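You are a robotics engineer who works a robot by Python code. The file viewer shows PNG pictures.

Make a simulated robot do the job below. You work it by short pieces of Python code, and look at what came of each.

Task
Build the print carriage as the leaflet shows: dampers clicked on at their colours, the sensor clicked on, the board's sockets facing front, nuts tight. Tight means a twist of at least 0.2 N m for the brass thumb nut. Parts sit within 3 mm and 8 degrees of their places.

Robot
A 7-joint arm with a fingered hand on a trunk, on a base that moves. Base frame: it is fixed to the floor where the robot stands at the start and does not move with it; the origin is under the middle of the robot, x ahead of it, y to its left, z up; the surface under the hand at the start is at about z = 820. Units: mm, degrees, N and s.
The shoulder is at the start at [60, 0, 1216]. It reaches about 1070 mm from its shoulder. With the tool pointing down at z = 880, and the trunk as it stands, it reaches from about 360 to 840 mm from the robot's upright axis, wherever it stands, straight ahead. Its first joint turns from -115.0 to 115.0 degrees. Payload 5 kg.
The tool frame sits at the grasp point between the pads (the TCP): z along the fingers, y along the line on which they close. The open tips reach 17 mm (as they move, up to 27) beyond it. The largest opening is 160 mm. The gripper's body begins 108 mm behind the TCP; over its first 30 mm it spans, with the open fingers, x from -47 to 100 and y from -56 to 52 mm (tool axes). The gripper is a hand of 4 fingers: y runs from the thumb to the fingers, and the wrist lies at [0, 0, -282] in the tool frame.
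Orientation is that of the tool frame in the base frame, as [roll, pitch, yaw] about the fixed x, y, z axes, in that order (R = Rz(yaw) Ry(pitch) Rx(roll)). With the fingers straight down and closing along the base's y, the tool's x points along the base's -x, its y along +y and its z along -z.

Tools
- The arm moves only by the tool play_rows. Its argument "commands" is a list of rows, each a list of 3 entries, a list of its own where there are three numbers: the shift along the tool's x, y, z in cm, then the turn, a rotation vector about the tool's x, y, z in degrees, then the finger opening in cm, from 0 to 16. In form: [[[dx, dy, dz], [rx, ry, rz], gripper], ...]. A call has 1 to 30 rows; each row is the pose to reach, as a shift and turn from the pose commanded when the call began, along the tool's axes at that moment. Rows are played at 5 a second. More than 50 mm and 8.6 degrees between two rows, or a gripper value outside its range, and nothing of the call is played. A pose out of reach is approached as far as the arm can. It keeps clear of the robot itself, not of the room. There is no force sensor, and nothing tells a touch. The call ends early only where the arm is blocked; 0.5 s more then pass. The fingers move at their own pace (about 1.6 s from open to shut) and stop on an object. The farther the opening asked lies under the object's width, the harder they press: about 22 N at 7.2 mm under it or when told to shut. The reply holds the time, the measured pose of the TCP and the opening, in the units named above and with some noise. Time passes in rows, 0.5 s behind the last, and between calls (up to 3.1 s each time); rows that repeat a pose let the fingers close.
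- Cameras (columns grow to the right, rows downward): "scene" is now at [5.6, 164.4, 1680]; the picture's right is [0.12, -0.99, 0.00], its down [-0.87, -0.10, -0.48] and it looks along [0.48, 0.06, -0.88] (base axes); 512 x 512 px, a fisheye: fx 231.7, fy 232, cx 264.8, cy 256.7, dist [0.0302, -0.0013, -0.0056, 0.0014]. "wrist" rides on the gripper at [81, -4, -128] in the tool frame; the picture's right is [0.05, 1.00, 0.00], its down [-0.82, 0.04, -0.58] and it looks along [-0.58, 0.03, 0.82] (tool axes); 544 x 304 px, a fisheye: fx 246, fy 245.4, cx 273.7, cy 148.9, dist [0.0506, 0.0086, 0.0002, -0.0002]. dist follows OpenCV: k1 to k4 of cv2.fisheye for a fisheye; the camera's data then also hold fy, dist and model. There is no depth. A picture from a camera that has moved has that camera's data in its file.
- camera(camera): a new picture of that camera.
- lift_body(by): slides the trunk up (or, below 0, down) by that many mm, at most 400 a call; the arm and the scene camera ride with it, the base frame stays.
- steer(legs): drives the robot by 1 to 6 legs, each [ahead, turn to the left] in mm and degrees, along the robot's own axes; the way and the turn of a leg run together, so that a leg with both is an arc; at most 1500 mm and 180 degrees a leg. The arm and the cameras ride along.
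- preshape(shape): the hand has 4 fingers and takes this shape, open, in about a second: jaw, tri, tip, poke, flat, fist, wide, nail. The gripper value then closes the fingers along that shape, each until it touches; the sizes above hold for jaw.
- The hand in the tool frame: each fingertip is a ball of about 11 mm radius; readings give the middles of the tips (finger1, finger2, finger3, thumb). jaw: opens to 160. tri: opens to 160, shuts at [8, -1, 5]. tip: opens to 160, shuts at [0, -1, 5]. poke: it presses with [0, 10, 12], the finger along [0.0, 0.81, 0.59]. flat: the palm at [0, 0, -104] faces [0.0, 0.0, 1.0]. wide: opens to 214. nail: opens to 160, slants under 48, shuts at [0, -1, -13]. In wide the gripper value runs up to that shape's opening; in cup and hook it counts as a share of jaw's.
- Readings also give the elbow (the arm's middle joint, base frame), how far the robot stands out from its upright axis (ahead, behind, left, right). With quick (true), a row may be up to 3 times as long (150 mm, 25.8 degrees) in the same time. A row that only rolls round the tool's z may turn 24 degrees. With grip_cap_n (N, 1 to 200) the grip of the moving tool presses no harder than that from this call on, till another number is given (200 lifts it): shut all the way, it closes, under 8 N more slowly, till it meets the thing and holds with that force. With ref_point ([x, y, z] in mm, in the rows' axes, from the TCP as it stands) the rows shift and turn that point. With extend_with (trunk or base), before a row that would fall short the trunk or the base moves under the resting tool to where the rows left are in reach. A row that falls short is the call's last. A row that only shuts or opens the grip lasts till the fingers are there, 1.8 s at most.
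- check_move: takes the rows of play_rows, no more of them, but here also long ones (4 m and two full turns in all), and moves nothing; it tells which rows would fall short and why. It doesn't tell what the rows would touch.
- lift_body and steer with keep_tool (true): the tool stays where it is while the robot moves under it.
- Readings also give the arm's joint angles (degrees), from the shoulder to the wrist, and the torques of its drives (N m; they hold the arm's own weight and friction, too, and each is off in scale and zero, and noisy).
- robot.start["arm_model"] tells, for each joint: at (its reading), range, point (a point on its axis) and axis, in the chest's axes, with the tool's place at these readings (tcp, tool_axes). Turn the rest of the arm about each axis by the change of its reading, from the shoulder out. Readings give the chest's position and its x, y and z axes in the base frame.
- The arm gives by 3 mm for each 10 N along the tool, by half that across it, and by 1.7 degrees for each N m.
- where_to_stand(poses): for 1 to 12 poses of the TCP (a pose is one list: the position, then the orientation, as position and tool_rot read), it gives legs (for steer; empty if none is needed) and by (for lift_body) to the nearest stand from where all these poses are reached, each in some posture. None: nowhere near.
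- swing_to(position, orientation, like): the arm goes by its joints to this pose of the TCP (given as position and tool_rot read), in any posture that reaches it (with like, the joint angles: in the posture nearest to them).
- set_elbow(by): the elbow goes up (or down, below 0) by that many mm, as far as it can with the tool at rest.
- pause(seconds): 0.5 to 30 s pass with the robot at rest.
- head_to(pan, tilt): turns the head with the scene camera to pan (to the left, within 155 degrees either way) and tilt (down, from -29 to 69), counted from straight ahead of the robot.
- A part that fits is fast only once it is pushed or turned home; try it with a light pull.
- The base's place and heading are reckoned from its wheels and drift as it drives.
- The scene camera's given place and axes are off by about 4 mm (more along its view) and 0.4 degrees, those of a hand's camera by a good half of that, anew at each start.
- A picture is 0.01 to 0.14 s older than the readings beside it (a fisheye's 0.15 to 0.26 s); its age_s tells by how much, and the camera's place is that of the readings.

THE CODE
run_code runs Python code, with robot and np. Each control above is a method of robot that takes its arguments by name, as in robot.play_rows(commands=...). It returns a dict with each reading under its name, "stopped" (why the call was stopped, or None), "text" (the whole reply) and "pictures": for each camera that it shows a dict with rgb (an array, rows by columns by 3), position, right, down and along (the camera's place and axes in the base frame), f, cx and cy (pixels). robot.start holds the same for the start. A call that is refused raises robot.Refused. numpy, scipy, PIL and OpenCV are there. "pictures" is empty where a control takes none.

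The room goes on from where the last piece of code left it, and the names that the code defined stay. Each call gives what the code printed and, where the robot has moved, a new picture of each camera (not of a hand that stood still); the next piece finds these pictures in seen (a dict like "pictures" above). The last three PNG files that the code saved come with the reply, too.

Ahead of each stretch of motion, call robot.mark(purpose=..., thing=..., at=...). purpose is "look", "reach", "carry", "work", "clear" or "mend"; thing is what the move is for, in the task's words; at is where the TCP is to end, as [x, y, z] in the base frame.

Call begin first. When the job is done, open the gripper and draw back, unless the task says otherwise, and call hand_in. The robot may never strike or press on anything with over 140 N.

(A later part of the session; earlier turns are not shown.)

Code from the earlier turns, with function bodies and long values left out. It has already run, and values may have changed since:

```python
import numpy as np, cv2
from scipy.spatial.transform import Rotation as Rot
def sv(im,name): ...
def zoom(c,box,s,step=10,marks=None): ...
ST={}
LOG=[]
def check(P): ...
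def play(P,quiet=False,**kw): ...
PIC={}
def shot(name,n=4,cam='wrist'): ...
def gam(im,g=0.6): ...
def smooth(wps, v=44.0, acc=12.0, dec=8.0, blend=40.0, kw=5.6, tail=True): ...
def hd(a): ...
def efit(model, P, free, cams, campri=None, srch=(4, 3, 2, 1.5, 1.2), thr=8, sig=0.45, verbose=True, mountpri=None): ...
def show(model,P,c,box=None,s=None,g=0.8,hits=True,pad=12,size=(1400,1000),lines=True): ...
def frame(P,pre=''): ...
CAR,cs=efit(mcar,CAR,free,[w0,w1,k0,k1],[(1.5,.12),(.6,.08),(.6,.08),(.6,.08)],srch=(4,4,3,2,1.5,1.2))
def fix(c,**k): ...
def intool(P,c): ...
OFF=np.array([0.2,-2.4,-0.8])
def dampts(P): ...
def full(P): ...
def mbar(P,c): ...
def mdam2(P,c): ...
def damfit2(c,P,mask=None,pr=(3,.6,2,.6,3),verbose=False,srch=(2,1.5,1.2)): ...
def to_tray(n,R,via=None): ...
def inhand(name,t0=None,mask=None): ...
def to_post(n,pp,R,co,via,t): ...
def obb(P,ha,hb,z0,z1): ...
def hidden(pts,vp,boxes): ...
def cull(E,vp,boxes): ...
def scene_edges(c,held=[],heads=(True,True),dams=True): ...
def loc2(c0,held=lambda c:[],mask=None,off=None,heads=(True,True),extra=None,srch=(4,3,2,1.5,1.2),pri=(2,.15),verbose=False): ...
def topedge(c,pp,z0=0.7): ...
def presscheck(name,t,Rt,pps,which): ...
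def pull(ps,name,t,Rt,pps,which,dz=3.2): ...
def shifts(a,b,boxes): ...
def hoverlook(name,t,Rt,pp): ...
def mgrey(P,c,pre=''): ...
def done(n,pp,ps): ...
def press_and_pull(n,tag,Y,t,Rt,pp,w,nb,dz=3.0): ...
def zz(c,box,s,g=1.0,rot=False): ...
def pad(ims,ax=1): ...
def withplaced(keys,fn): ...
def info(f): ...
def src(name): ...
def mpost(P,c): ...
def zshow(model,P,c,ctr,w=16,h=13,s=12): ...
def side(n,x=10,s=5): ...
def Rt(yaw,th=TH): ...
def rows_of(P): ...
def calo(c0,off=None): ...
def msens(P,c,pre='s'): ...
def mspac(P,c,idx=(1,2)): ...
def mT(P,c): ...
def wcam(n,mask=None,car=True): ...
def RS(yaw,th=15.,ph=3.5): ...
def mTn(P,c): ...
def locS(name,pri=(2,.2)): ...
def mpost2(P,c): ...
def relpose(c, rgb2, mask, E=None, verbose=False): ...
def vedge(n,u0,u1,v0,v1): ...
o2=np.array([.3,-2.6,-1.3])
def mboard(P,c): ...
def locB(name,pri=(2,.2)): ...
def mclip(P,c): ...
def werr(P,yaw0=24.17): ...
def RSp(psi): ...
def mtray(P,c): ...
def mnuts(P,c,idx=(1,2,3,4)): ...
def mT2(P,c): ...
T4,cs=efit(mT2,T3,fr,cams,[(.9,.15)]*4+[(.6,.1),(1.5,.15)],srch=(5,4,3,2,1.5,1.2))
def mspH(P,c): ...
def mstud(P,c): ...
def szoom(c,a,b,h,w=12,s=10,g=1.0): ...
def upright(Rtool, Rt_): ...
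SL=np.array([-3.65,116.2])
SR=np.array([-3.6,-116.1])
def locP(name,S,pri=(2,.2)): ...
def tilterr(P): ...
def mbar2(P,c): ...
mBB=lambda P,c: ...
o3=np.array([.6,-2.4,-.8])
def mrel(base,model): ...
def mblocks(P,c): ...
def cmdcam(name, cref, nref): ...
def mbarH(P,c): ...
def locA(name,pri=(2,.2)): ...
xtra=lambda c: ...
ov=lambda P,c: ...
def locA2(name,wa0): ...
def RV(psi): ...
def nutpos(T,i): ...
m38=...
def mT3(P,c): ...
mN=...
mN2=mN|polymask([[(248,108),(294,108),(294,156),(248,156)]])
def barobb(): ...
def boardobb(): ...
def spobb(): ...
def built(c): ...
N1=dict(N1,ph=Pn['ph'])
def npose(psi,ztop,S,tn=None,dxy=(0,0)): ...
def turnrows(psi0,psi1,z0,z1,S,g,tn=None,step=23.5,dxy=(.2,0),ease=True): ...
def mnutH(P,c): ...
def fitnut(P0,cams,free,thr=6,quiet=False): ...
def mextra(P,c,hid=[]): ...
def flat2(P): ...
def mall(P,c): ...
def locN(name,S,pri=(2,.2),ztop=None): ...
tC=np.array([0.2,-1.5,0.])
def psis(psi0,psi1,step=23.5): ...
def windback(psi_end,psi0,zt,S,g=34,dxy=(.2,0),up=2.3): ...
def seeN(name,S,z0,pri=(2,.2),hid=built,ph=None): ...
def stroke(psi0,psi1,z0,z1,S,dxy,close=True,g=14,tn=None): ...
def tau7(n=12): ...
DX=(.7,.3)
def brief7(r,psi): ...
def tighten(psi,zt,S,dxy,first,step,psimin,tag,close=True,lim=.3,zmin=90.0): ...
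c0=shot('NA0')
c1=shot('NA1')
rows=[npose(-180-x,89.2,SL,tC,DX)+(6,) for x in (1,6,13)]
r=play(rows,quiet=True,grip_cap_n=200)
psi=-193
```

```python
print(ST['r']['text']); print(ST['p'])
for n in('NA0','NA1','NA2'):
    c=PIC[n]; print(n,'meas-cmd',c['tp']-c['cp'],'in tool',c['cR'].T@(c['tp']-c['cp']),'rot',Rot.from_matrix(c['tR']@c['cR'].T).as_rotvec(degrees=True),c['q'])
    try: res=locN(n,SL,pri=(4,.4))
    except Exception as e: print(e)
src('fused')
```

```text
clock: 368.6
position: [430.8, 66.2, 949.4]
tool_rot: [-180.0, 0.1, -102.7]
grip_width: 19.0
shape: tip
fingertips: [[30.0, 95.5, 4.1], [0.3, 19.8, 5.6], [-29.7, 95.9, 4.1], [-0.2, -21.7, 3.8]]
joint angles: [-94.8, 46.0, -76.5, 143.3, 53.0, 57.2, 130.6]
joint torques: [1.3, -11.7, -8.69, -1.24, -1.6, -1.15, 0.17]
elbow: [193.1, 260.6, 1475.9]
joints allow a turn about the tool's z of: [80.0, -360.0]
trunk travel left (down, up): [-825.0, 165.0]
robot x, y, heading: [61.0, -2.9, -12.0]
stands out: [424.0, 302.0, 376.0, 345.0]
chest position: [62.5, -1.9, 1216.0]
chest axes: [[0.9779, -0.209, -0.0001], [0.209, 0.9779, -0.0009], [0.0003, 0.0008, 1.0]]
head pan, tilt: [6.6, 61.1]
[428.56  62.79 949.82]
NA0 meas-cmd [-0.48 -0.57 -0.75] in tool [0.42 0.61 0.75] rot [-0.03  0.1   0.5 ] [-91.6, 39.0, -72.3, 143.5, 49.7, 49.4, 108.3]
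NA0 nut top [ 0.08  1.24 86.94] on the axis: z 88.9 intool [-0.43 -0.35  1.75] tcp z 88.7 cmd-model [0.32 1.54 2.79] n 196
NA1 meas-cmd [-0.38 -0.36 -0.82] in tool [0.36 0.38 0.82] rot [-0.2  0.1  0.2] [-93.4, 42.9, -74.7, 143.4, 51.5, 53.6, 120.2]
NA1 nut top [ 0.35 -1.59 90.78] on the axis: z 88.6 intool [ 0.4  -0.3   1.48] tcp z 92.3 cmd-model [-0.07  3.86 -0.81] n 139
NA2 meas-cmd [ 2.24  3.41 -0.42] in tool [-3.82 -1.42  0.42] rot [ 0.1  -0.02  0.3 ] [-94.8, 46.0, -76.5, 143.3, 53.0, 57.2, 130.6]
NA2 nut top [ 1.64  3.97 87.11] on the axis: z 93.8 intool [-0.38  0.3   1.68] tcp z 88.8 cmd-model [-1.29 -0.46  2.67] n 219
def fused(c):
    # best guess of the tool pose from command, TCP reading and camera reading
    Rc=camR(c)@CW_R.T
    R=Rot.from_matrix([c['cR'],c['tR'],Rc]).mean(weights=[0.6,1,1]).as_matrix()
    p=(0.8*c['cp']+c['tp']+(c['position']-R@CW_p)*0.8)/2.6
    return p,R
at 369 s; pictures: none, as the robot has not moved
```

```python
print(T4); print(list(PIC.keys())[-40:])
for (p,R,g),r in LOG[-31:-24]:
    y=R[:,1]; print('%.1f psi %.0f g %d'%(r['clock'],np.degrees(np.arctan2(y[1],y[0])),g),p,r['position'],r['joint angles'])
src('mnuts'); src('mtray'); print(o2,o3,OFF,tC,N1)
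```

```text
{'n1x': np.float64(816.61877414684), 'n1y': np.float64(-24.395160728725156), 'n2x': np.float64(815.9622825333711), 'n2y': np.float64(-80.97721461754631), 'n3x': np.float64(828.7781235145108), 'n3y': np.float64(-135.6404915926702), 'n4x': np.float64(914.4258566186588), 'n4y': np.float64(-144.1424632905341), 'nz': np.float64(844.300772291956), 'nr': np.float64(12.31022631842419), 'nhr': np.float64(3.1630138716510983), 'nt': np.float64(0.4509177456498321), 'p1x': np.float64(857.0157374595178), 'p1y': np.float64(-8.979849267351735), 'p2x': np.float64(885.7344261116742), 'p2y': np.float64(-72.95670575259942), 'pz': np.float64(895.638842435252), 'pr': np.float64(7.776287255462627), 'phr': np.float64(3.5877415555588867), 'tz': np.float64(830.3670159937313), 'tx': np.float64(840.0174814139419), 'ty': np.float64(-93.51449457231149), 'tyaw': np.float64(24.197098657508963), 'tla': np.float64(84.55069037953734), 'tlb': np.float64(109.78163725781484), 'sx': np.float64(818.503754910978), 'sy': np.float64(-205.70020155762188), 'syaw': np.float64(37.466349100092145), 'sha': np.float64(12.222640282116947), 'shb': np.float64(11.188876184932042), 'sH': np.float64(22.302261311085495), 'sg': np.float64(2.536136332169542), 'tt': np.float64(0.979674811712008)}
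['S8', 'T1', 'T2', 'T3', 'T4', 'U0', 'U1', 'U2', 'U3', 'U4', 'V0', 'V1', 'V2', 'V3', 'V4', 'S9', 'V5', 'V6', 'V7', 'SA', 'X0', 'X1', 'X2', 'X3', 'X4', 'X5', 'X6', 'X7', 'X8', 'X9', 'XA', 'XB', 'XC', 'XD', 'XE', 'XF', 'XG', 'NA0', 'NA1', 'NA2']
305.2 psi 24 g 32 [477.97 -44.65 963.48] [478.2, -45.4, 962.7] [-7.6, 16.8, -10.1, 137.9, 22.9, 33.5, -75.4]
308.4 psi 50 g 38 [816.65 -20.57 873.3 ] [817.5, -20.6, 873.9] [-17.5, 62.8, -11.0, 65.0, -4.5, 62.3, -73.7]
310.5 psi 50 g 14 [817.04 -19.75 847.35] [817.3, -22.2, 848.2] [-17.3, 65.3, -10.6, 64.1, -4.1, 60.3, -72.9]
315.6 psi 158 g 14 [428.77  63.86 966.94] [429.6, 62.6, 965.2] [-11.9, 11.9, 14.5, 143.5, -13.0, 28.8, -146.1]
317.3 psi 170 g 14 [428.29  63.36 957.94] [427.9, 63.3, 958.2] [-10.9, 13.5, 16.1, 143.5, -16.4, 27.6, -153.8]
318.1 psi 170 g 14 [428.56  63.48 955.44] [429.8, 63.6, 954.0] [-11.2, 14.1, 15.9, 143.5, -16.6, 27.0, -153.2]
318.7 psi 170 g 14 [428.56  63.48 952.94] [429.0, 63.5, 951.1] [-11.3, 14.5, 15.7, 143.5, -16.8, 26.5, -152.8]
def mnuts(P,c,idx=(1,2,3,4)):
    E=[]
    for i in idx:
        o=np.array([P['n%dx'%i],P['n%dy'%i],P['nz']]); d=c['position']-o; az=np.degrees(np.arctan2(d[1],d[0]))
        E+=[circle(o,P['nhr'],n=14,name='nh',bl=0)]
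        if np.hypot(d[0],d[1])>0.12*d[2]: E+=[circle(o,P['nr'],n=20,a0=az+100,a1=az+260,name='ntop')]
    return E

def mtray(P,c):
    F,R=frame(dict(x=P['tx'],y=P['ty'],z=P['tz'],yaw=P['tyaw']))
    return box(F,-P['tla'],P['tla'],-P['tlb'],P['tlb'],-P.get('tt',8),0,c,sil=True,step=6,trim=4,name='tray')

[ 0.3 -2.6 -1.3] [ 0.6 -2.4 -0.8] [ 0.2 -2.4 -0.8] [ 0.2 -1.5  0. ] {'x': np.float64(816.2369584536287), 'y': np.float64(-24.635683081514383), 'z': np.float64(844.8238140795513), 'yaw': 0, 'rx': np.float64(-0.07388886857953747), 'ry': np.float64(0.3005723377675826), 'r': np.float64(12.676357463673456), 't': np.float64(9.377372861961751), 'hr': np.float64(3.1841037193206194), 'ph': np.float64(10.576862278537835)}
at 369 s; pictures: none, as the robot has not moved
```

```python
robot.mark(purpose="clear",thing="brass thumb nut on the left tall stud",at=[float(x) for x in ST['p']+[0,0,3]])
r=play([(ST['p'],ST['R'],35),(ST['p']+[0,0,3],ST['R'],35)]); shot('NA3')
c,Pn,cc=seeN('NA3',SL,87.8)
sv(show(mnutH,Pn,cc,box=(225,85,325,175),g=1.0),'a.png')
n2=nutpos(T4,2); hov=n2+[-.8,3,2.1]+np.array([0,0,26.8])
p0=ST['p'].copy()
def via(p,psi,g,*a): return (np.array(p,float),RV(psi),g)+a
W=[via(p0+[0,0,32],-193,35,None,14),via(p0*.72+hov*.28+[0,0,55],-110,35),via(p0*.4+hov*.6+[0,0,68],-25,35),via(hov+[-25,0,55],45,35),via(hov,60,35)]
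P_=smooth(W); print(len(P_),[w[0] for w in W]); print(check(P_))
```

```text
t 370.2 pos [428.8, 61.3, 952.7] rot [179.9, 0.1, -102.9] grip 34.6 stopped None
   q [-95.0, 45.7, -77.3, 143.6, 52.2, 57.4, 130.7] tau [-0.17, -13.16, -7.58, -5.0, -0.06, -0.28, 0.12] trunk [-825.0, 165.0]
   err [ 0.24 -1.49 -0.12] rot err [0.12 0.08 0.1 ]
NA3 nut top [ 0.22 -0.42 88.52] ph 12.6 intool [ 0.54 -0.65  2.44] tcp z 91.0 cmd-model [0.32 2.63 3.48] n 260
41 [array([428.56,  62.79, 984.82]), array([536.81,  23.38, 985.52]), array([660.52, -21.67, 973.05]), array([790.16, -77.98, 928.2 ]), array([815.16, -77.98, 873.2 ])]
every row is in reach
at 370 s; pictures: scene, wrist, a.png
```

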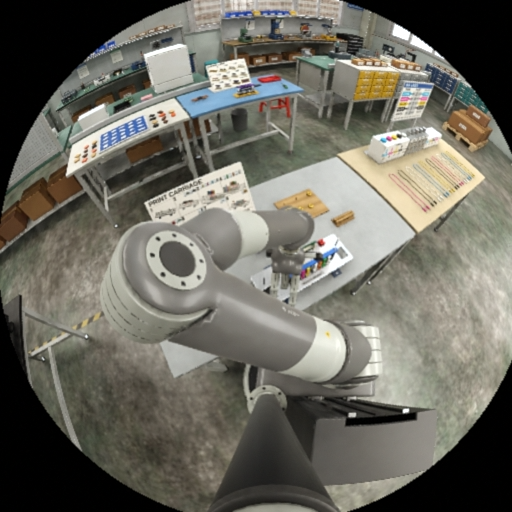

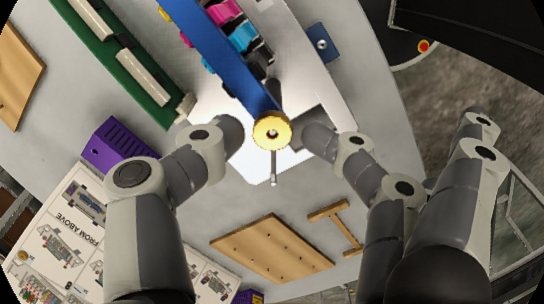

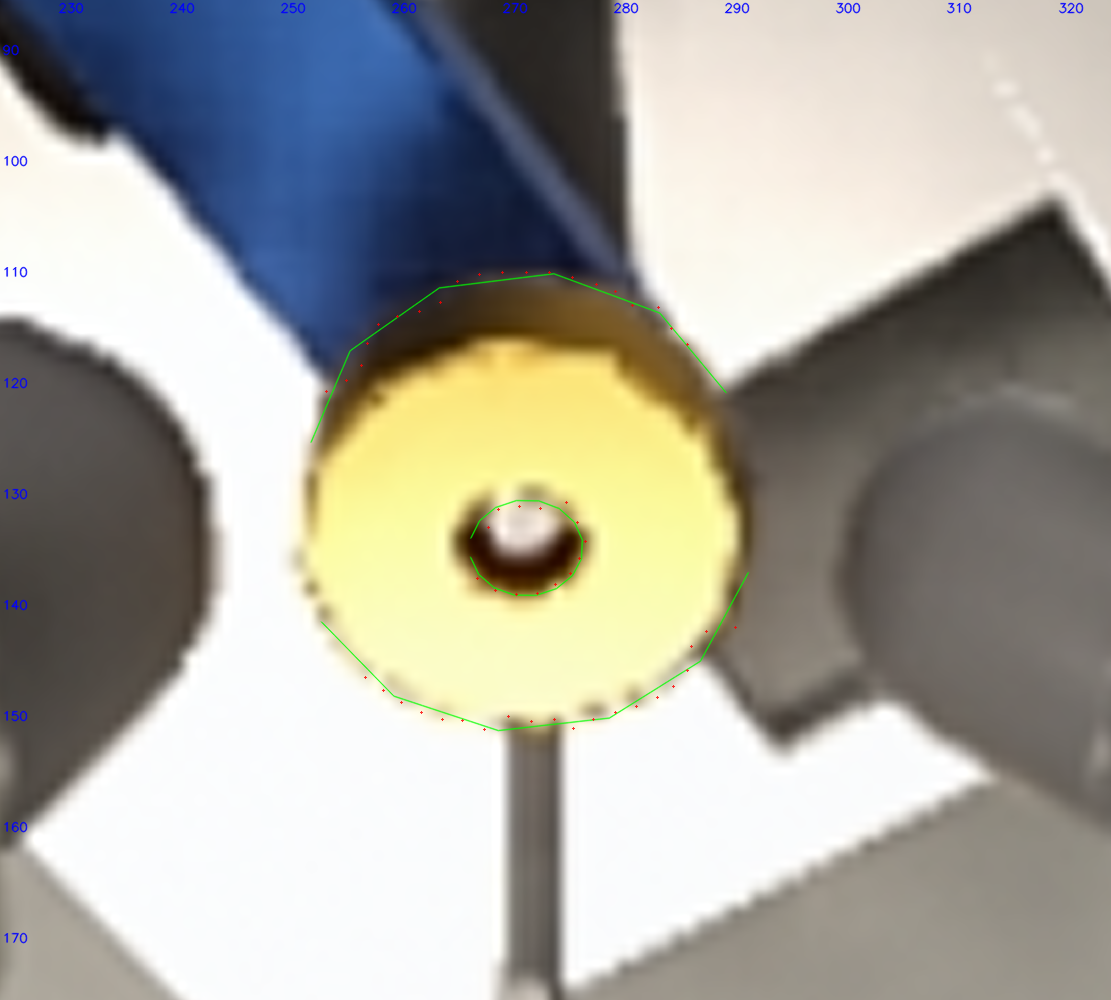

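```python
robot.mark(purpose="reach",thing="second brass thumb nut",at=[float(x) for x in hov])
r=play(P_+[P_[-1]]); c=shot('NB0')
cc=calo(c,o2); cc['mask']=m38; cc['nuts']=(2,3,4)
_,(cr,)=efit(mT3,T4,{},[cc],[(2.5,.2)],srch=(5,3,2,1.5,1.2))
print('cmd-model',c['cp']-cr['fp'],'nut in tool',cr['fR'].T@(nutpos(T4,2)-cr['fp']))
sv(show(mT3,T4,cr,box=(100,0,450,304),g=.9),'a.png')
```

```text
t 379.1 pos [814.5, -79.1, 872.4] rot [-180.0, -0.1, 149.8] grip 34.6 stopped None
   q [-9.9, 62.6, -5.6, 64.6, -10.5, 62.2, -85.2] tau [-0.62, -33.66, -0.86, -9.63, 0.2, -0.37, 0.13] trunk [-825.0, 165.0]
   err [-0.66 -1.12 -0.8 ] rot err [ 0.05  0.09 -0.2 ]
 | n 152 med 0.12
   cam 0  [ 0.75 -0.14 -1.12 -0.09 -0.19  0.09]
cmd-model [-1.07  3.41  3.09] nut in tool [ 0.51  0.21 25.81]
at 379 s; pictures: scene, wrist, a.png
```

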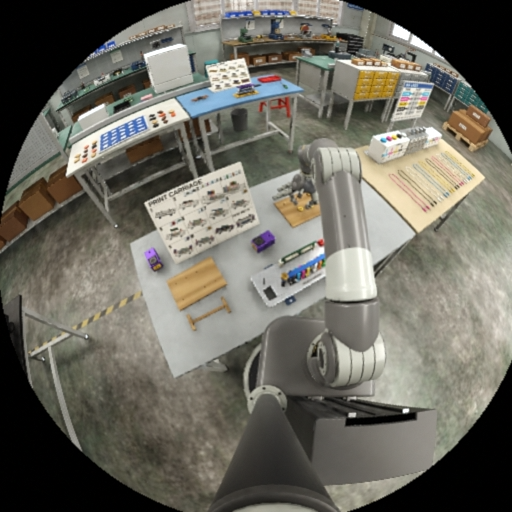

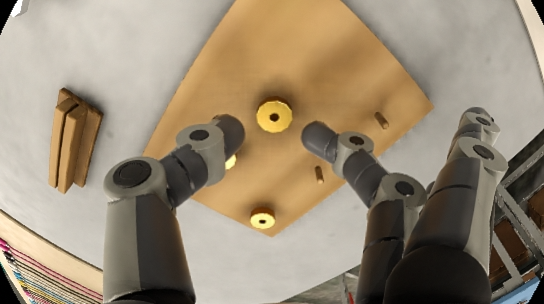

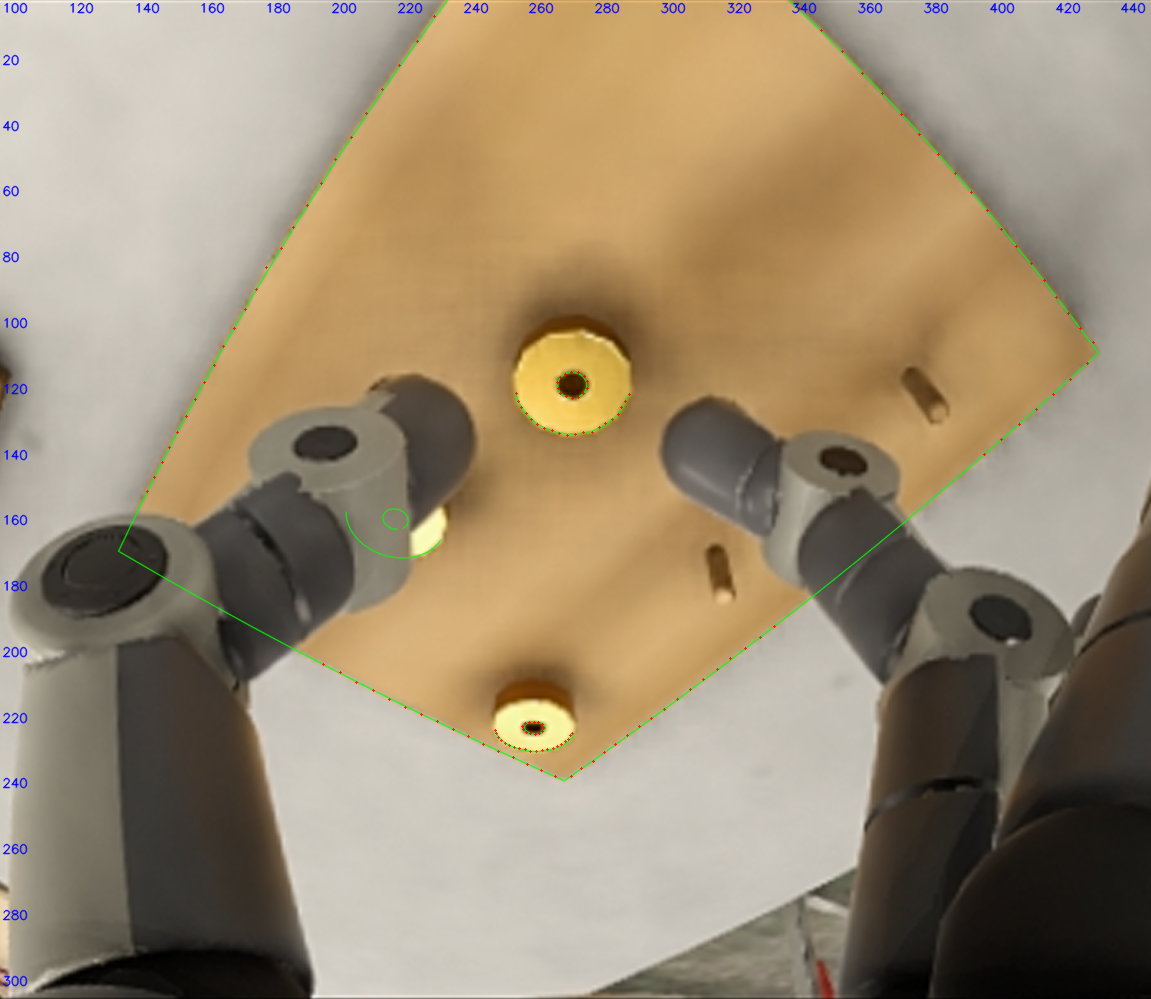

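```python
pg=ST['p']+ST['R']@np.array([.4,1.4,25.5]); print(pg)
robot.mark(purpose="reach",thing="second brass thumb nut",at=[float(x) for x in pg])
P_=smooth([(pg,None,35)],dec=6.)+[(pg,ST['R'],14)]
r=play(P_); c=shot('NB1')
cc=calo(c,o2); cc['mask']=mN2; cc['nuts']=(3,4)
_,(cr,)=efit(mT3,T4,{},[cc],[(2.5,.2)],srch=(5,3,2,1.5,1.2))
o=nutpos(T4,2); P0=dict(N1,x=o[0],y=o[1],z=o[2]+1,rx=0,ry=0)
Pn,(c3,)=fitnut(P0,[fix(cr,mask=mN)],dict(x=1.5,y=1.5,z=.7,rx=1,ry=1))
print('in tool',intool(Pn,cr)[0],'tcp model',cr['fp'],r['fingertips'])
sv(show(mnutH,Pn,c3,box=(225,90,325,175),g=1.0),'a.png')
```

```text
[815.52 -76.56 847.7 ]
t 381.4 pos [816.2, -77.4, 848.4] rot [-179.9, 0.0, 149.8] grip 20.5 stopped None
   q [-9.8, 65.1, -5.4, 63.6, -10.2, 60.4, -84.4] tau [-0.86, -32.31, -0.78, -10.2, 0.3, -0.22, 0.11] trunk [-825.0, 165.0]
   err [ 0.68 -0.84  0.7 ] rot err [-0.09  0.05 -0.2 ]
 | n 103 med 0.12
   cam 0  [ 0.15 -0.89 -0.44 -0.05 -0.06 -0.01]
{'x': 814.87, 'y': -82.3, 'z': 845.2, 'rx': -0.37, 'ry': 0.29, 'ph': 26.43} 51 0.16
in tool [ 0.61 -1.91  1.  ] tcp model [816.35 -80.95 846.2 ] [[30.1, 112.4, -4.6], [-0.3, 18.7, 5.8], [-30.0, 113.8, -5.1], [-0.4, -23.7, 4.6]]
at 381 s; pictures: scene, wrist, a.png
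```

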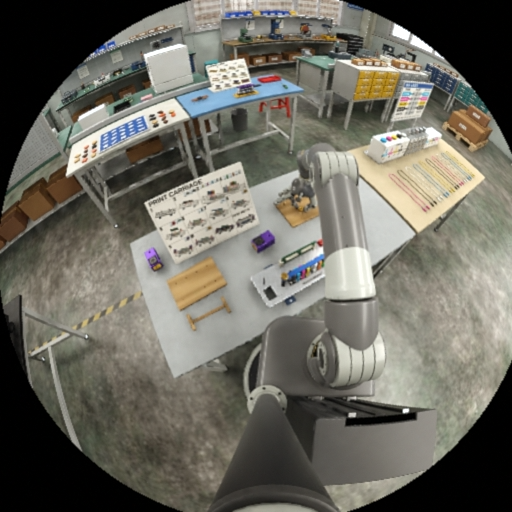

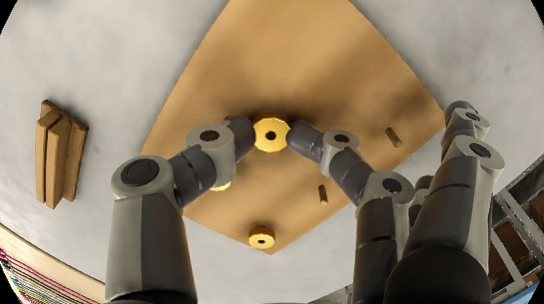

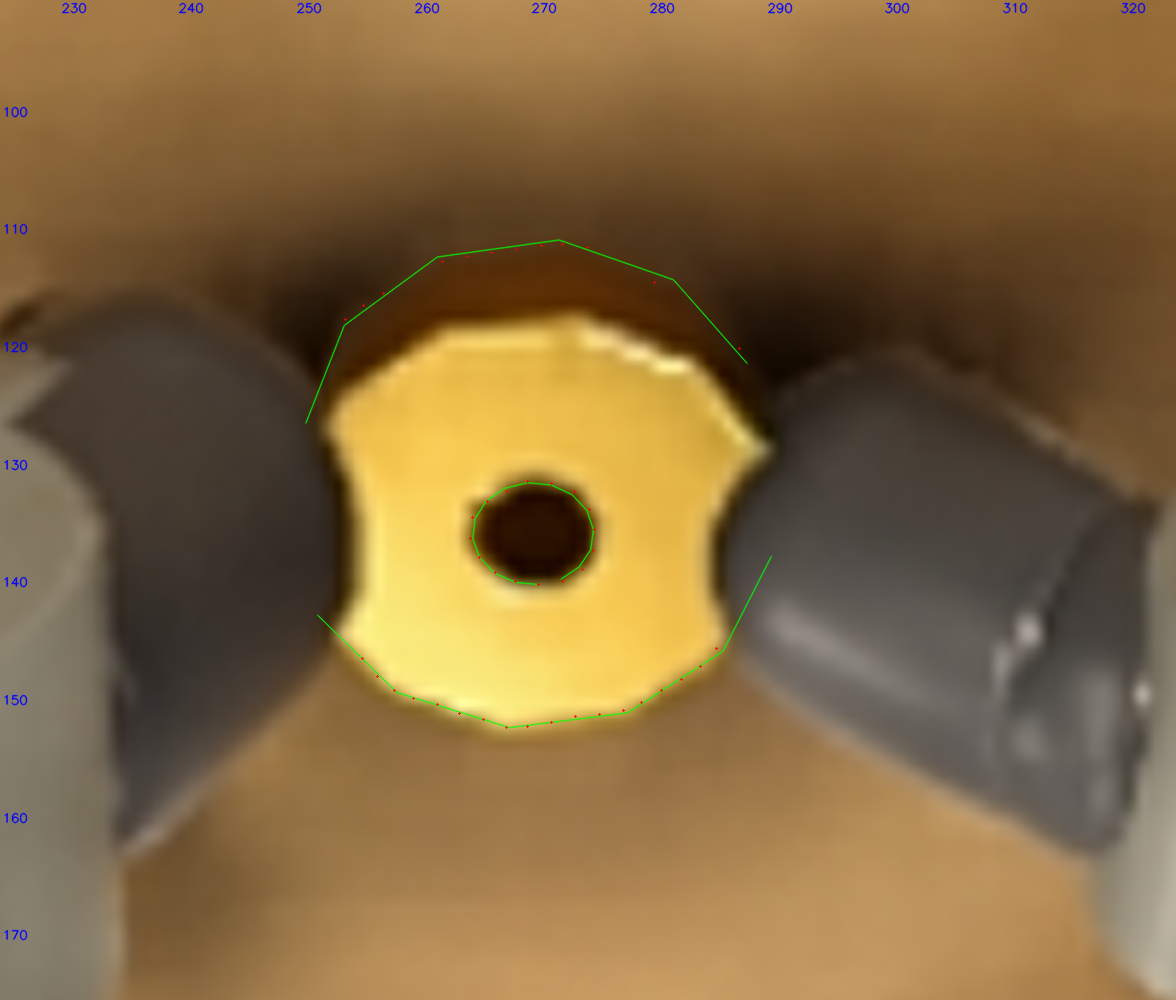

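```python
tN=intool(Pn,cr)[0].copy(); RtN=intool(Pn,cr)[1].copy(); tN[0]=.4; tN[1]=-1.7
print([j['range'] for j in robot.start['arm_model']['joints']] if 'joints' in robot.start['arm_model'] else robot.start['arm_model'])
p0=ST['p'].copy()
def carry_to(psi1):
    ph,Rh=npose(psi1,106,SR)
    W=[via(p0+[0,0,14],60,14,10,8),via(p0+[-25,-5,85],60,14),via(ph+[85,20,26],psi1-25,14),(ph+[0,0,16],Rh,14,None,14),(ph,Rh,14)]
    return smooth(W),ph
for ps in(130,140,150):
    P_,ph=carry_to(ps); print(ps,len(P_),ph,check(P_))
    Q=P_[::3]+[npose(x,91,SR,tC)+(14,) for x in np.linspace(ps,ps-345,16)]
    print('   ',check(Q))
```

```text
{'at': [-9.15, 11.51, 17.39, 102.23, -26.08, 78.94, -84.72], 'range': [[-112.0, 112.0], [-18.0, 155.0], [-147.0, 147.0], [2.0, 147.0], [-164.0, 164.0], [-164.0, 164.0], [-172.0, 172.0]], 'point': [[60.0, -0.1, -99.9], [60.0, -0.1, 0.1], [82.8, 3.5, 113.8], [170.8, 29.6, 371.6], [288.2, 88.3, 358.4], [505.8, 202.4, 253.1], [505.8, 202.5, 183.1]], 'axis': [[0.0, 0.0001, -1.0], [-0.159, 0.9873, 0.0001], [0.197, 0.0316, 0.9799], [-0.4409, 0.8956, 0.0597], [0.8141, 0.427, -0.3937], [-0.0797, 0.8625, -0.4997], [0.0001, 0.0006, -1.0]], 'slides': [False, False, False, False, False, False, False], 'tcp': [505.8, 202.6, -28.6], 'tool_axes': [[-1.0, -0.0001, -0.0001], [-0.0001, 1.0, 0.0006], [0.0001, 0.0006, -1.0]]}
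130 19 [ 523.84 -148.65  967.62] every row is in reach

    every row is in reach

140 20 [ 523.58 -148.81  967.62] every row is in reach

    every row is in reach

150 21 [ 523.35 -149.02  967.62] every row is in reach

    every row is in reach
at 381 s; pictures: scene, wrist
```

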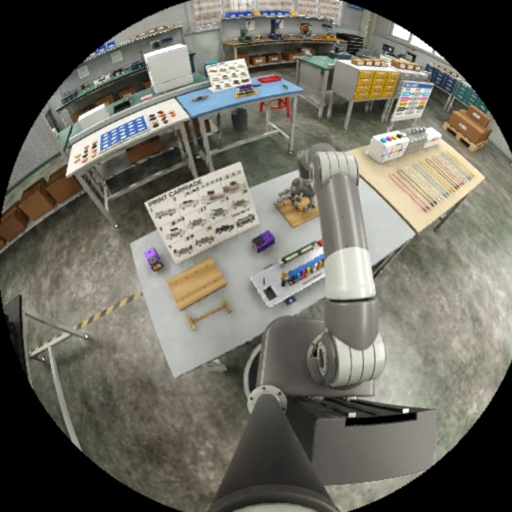

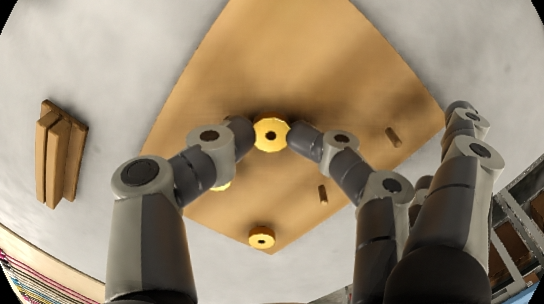

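```python
P_,ph=carry_to(135)
robot.mark(purpose="carry",thing="second brass thumb nut to the right tall stud",at=[float(x) for x in npose(135,92,SR)[0]])
r=play(P_+[P_[-1]]); shot('NB2')
c,Pn,cc=locN('NB2',SR)
sv(pad([show(lambda P,c_:c['E'],CAR,c,box=(0,0,544,304),s=2.2,hits=False),show(mnutH,Pn,cc,box=(225,80,325,175),g=1.0,s=7)],0),'a.png')
```

```text
t 385.6 pos [524.7, -150.2, 966.7] rot [-179.9, 0.2, -135.2] grip 20.5 stopped None
   q [16.7, 22.4, 11.4, 125.7, -17.6, 37.6, -155.9] tau [-0.36, -19.3, 0.34, -7.88, -0.14, -0.05, 0.13] trunk [-825.0, 165.0]
   err [ 1.   -1.47 -0.92] rot err [ 0.07 -0.21 -0.2 ]
NB2 nut top [ -0.24  -0.66 107.25] on the axis: z 106.5 intool [ 0.53 -1.95  0.76] tcp z 108.0 cmd-model [0.96 2.04 1.24] n 327
at 386 s; pictures: scene, wrist, a.png
```

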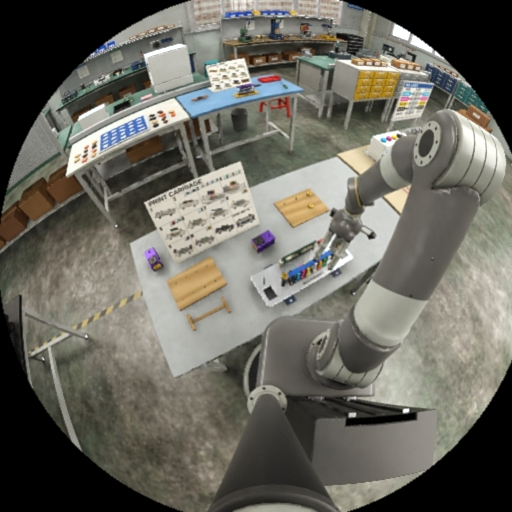

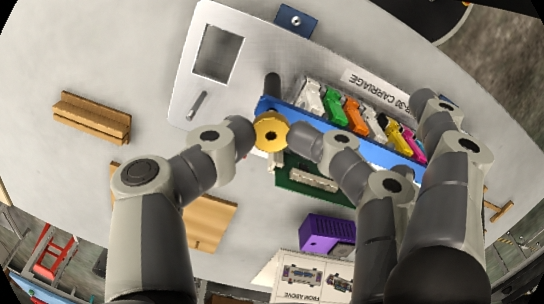

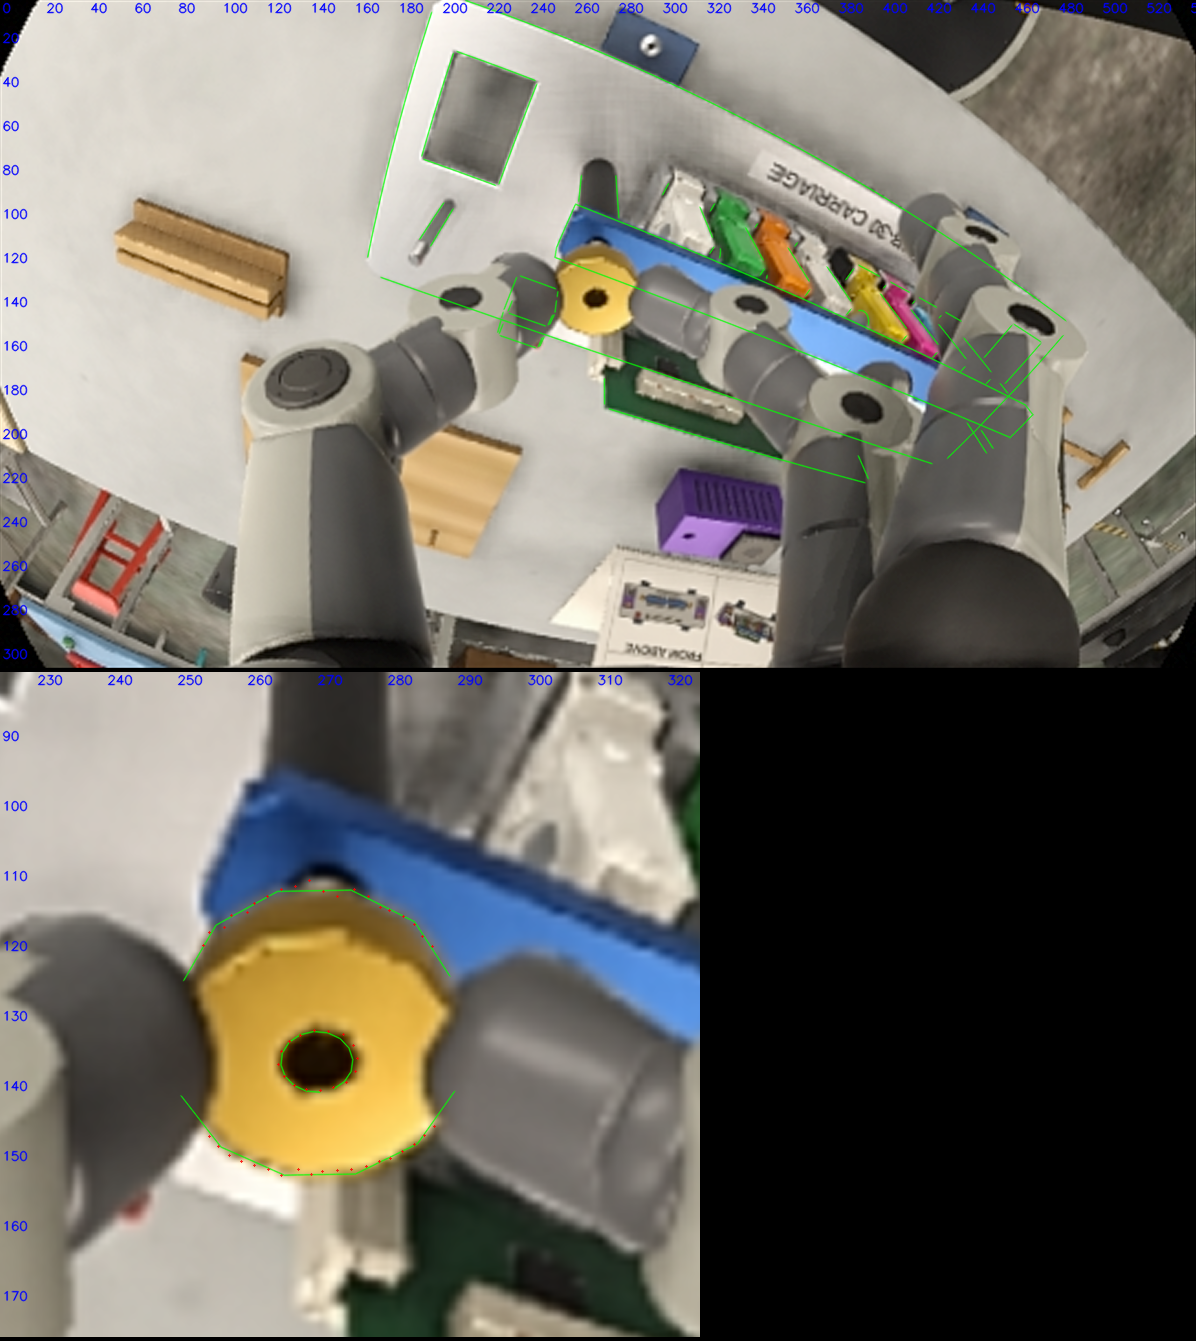

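```python
tN=np.array([.45,-1.85,.9]); DR=(.2,.4)
rows=[npose(135,z,SR,None,DR)+(14,) for z in(104,101.5,99.5,98,96.5,96,96)]
r=play(rows); shot('NB3')
c,Pn,cc=locN('NB3',SR)
sv(show(mnutH,Pn,cc,box=(225,80,325,175),g=1.0,s=7),'a.png')
```

```text
t 387.0 pos [524.8, -149.4, 955.6] rot [-179.9, 0.2, -135.2] grip 20.5 stopped None
   q [14.7, 23.7, 9.4, 125.8, -16.3, 35.7, -155.9] tau [-0.07, -19.57, 0.76, -6.99, -0.11, -0.19, 0.07] trunk [-825.0, 165.0]
   err [ 1.15 -1.26 -1.92] rot err [ 0.07 -0.21 -0.2 ]
NB3 nut top [-0.03 -0.37 96.89] on the axis: z 96.6 intool [ 0.93 -1.77  0.36] tcp z 97.3 cmd-model [0.5  2.33 1.9 ] n 290
at 387 s; pictures: scene, wrist, a.png
```

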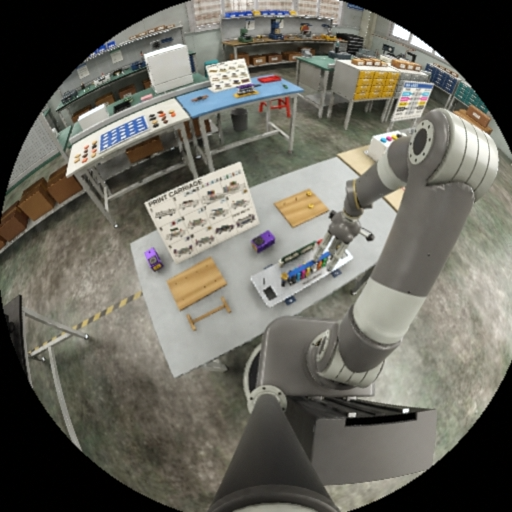

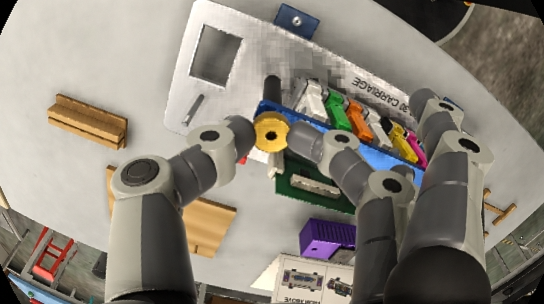

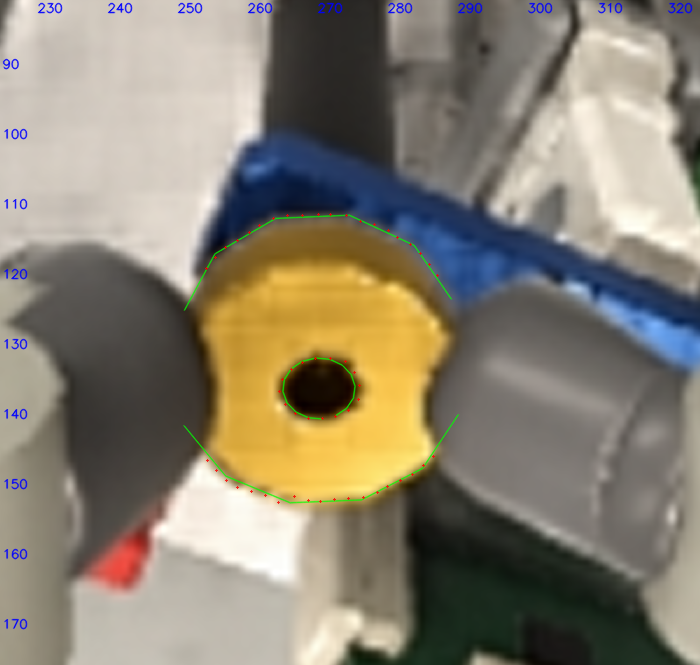

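```python
robot.mark(purpose="work",thing="brass thumb nut on the right tall stud",at=[float(x) for x in npose(135,90.5,SR)[0]])
r=play([npose(135,z,SR,None,DR)+(14,) for z in(94,92,90.6)],quiet=True); brief7(r,135); shot('NB4'); c,Pn,cc=locN('NB4',SR)
rows=stroke(135,-190,90.6,90.2,SR,DR,close=False,tn=tN)
r=play(rows,quiet=True); brief7(r,-190); print(r['joint angles'],np.array(r['position'])-ST['p']); shot('NB5'); c,Pn,cc=locN('NB5',SR)
sv(show(mnutH,Pn,cc,box=(225,80,325,175),g=1.0,s=7),'a.png')
```

```text
psi 135 t 387.9 tau7 0.08 tau [-0.69, -18.72, 0.95, -6.86, -0.04, -0.06] g 20.5 tips [[-0.3, 18.7, 5.8], [-0.2, -22.5, 2.1]] roterr -0.20 zerr 1.2
NB4 nut top [-0.11  0.06 93.19] on the axis: z 93.1 intool [ 1.02 -1.66  0.1 ] tcp z 93.3 cmd-model [0.45 1.97 0.46] n 282
psi -190 t 391.5 tau7 0.20 tau [0.77, -16.21, -9.8, -4.96, -0.24, -0.51] g 20.7 tips [[0.5, 18.9, 5.3], [-0.2, -22.5, 2.1]] roterr 0.10 zerr 1.0
[-50.7, 50.2, -69.2, 125.9, 46.6, 62.5, 102.2] [ 1.   -0.3   0.98]
NB5 nut top [ 0.02  0.16 91.89] on the axis: z 92.1 intool [ 0.54 -2.07  0.68] tcp z 92.6 cmd-model [1.08 1.71 0.77] n 316
at 391 s; pictures: scene, wrist, a.png
```

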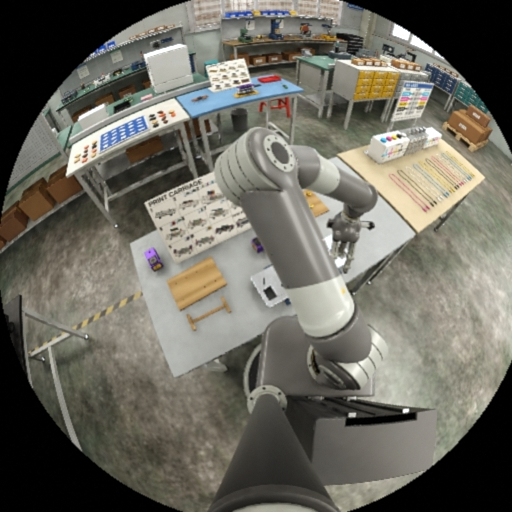

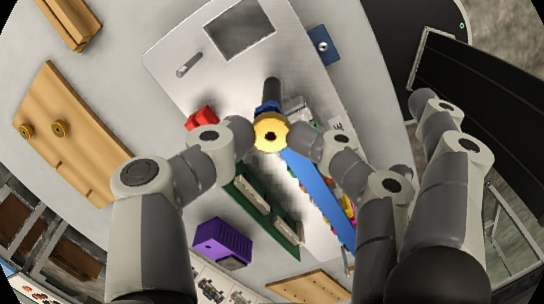

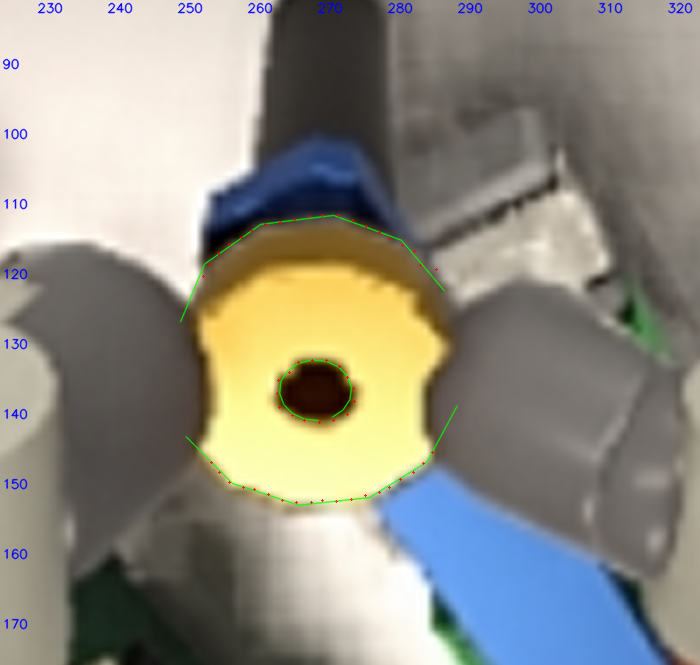

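```python
DR=(.1,.3)
for k,(z0,z1) in enumerate([(92.3,91.2),(91.4,90.6),(90.7,90.5)]):
    r=play(windback(-190,135,z0,SR,34,DR,2.3),quiet=True)
    if r['stopped']: break
    r=play(stroke(135,-190,z0,z1,SR,DR),quiet=True); brief7(r,-190); print('   ',r['joint angles'],np.array(r['position'])-ST['p'])
    n='NB%d'%(6+k); shot(n); c,Pn,cc=locN(n,SR)
    if r['stopped'] or r['joint torques'][6]>.32 or np.linalg.norm(np.array(r['position'])-ST['p'])>3.5: break
sv(show(mnutH,Pn,cc,box=(225,80,325,175),g=1.0,s=7),'a.png')
```

```text
psi -190 t 400.6 tau7 0.03 tau [0.32, -17.67, -10.69, -5.01, -0.68, -0.55] g 21.4 tips [[0.8, 19.4, 5.0], [-0.3, -22.4, 3.0]] roterr -0.40 zerr -0.2
    [-50.5, 50.6, -69.3, 125.7, 46.8, 62.9, 102.3] [ 1.75  0.74 -0.22]
NB6 nut top [-0.24  1.26 90.06] on the axis: z 91.6 intool [-0.01 -1.03  1.09] tcp z 91.1 cmd-model [0.86 1.14 2.31] n 287
psi -190 t 409.7 tau7 0.08 tau [1.05, -17.47, -10.38, -4.72, -0.59, -0.74] g 19.8 tips [[-0.5, 18.9, 5.9], [0.6, -22.1, 4.5]] roterr -0.20 zerr -0.2
    [-50.8, 51.2, -69.7, 125.8, 47.4, 63.4, 101.7] [ 0.85 -0.36 -0.22]
NB7 nut top [-0.05  0.2  90.43] on the axis: z 90.7 intool [ 0.13 -0.9   1.11] tcp z 91.5 cmd-model [0.46 2.16 1.31] n 313
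psi -190 t 418.9 tau7 0.01 tau [-1.27, -19.13, -10.5, -7.34, 0.64, -0.37] g 16.7 tips [[0.4, 18.6, 6.0], [0.7, -20.6, 1.8]] roterr -0.20 zerr 0.9
    [-51.2, 51.3, -70.1, 125.9, 47.8, 63.3, 101.3] [ 2.75 -0.46  0.88]
NB8 nut top [-0.68 -0.44 90.72] on the axis: z 89.5 intool [ 0.55 -0.23  1.72] tcp z 92.4 cmd-model [0.3  2.81 0.32] n 301
at 419 s; pictures: scene, wrist, a.png
```

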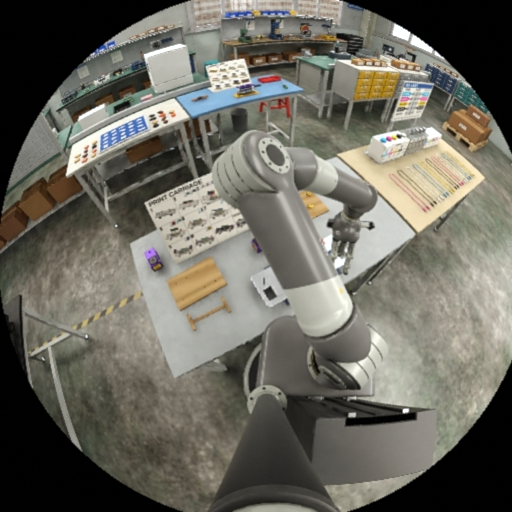

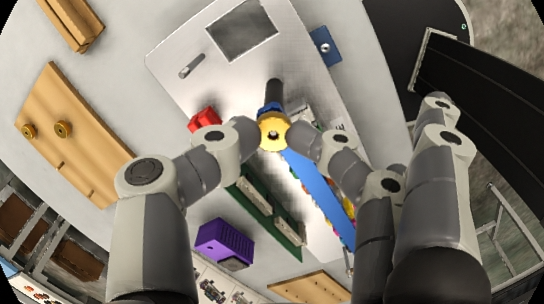

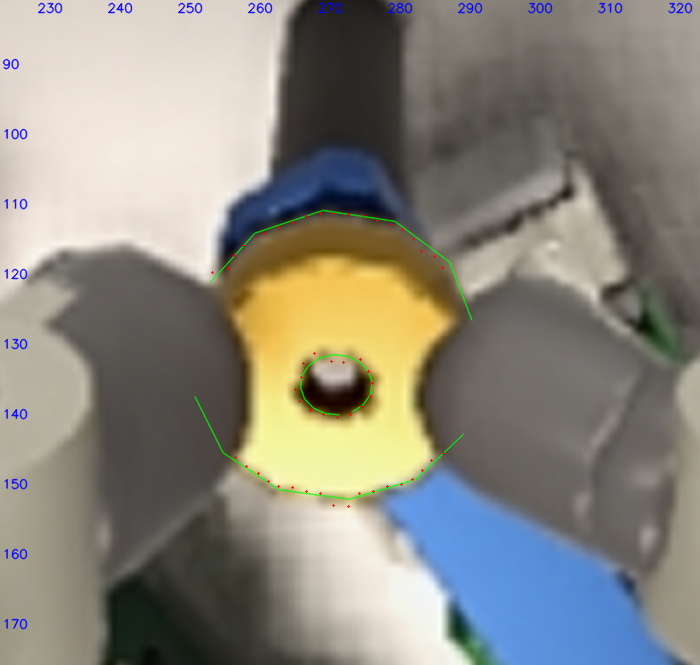

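```python
r=play(windback(-190,135,90.2,SR,34,DR,2.5),quiet=True)
r=play(stroke(135,-112,90.2,90.2,SR,DR,g=18),quiet=True); brief7(r,-112); print('   ',r['joint angles'],np.array(r['position'])-ST['p'])
shot('NB9'); c,Pn,cc=locN('NB9',SR)
sv(show(mnutH,Pn,cc,box=(225,80,325,175),g=1.0,s=7),'a.png')
```

```text
psi -112 t 427.3 tau7 0.16 tau [1.09, -16.71, -7.48, -6.74, -0.28, -1.16] g 20.3 tips [[-0.8, 18.5, 4.8], [0.0, -21.7, 4.5]] roterr -0.30 zerr -1.0
    [-39.7, 36.9, -53.8, 125.8, 36.0, 47.3, 39.9] [ 0.96  0.02 -1.02]
NB9 nut top [ 0.74 -0.34 89.36] on the axis: z 88.1 intool [-0.15 -1.21  0.94] tcp z 90.3 cmd-model [-0.35  2.36  2.15] n 313
at 427 s; pictures: scene, wrist, a.png
```

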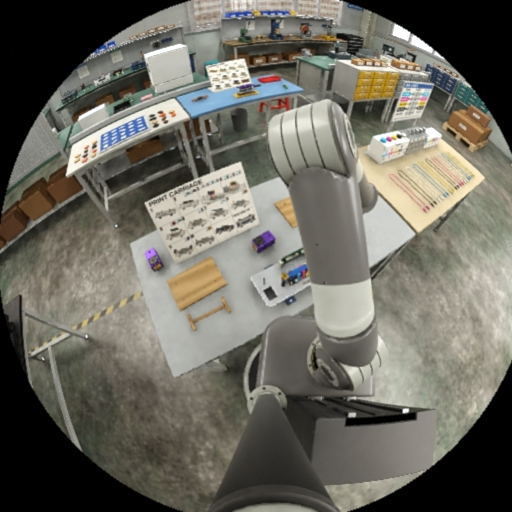

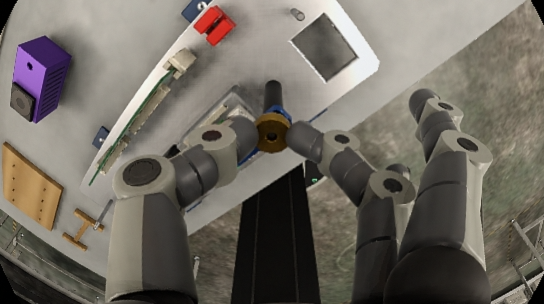

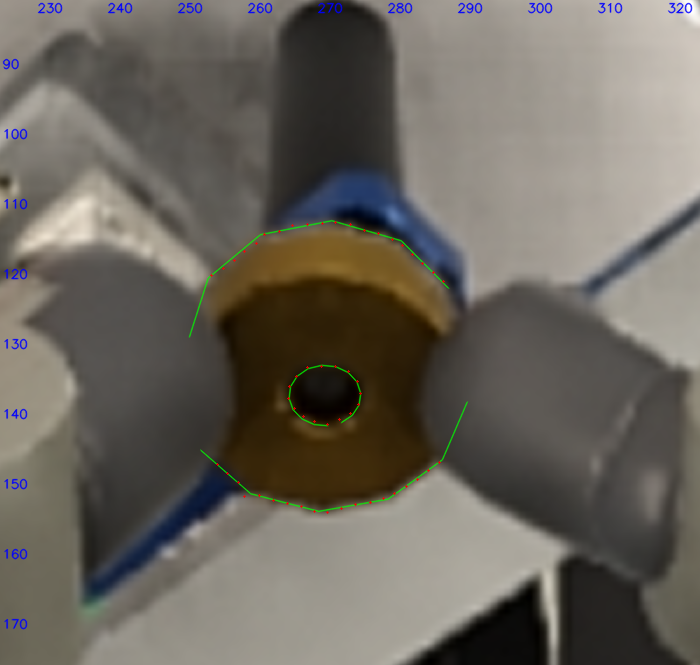

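```python
def wph(Pn):
    F,R_=frame(Pn); v=R_@hd(Pn['ph']); return np.degrees(np.arctan2(v[1],v[0]))%30
print('phase',wph(Pn)); psi=-112; hi=0
for k in range(5):
    r=play([npose(psi-17*f,89.3,SR,tC,DR)+(13,) for f in(.5,1)],quiet=True); psi-=17; brief7(r,psi)
    n='NC%d'%k; shot(n); c,Pn,cc=locN(n,SR); print('    phase %.1f'%wph(Pn),np.array(r['position'])-ST['p'])
    if r['joint torques'][6]>.27: hi+=1
    if hi>=2 or r['stopped'] or np.linalg.norm(np.array(r['position'])-ST['p'])>3.5: break
sv(pad([gam(zoom(PIC['NC%d'%j],(240,100,305,170),5,0),.9) for j in range(k+1)],1),'a.png')
```

```text
phase 9.247552078289004
psi -129 t 428.2 tau7 0.28 tau [0.98, -16.58, -7.45, -5.7, -0.22, -1.13] g 20.2 tips [[0.2, 17.6, 5.0], [-0.5, -21.4, 2.8]] roterr -0.30 zerr -0.1
NC0 nut top [ 0.78 -0.83 89.27] on the axis: z 87.5 intool [ 0.34 -0.92  1.07] tcp z 90.3 cmd-model [-0.37  2.4   1.22] n 395
    phase 25.8 [ 1.01 -0.16 -0.12]
psi -146 t 429.1 tau7 0.12 tau [-0.82, -13.69, -3.58, -2.09, -0.35, -0.1] g 19.4 tips [[-0.3, 15.0, 3.6], [0.1, -18.5, 3.3]] roterr 0.00 zerr 3.3
NC1 nut top [ 0.81 -1.6  90.36] on the axis: z 87.6 intool [ 0.13 -0.68  1.41] tcp z 91.8 cmd-model [-0.78  3.5  -0.22] n 599
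    phase 10.9 [ 2.46 -1.73  3.28]
at 429 s; pictures: scene, wrist, a.png
```

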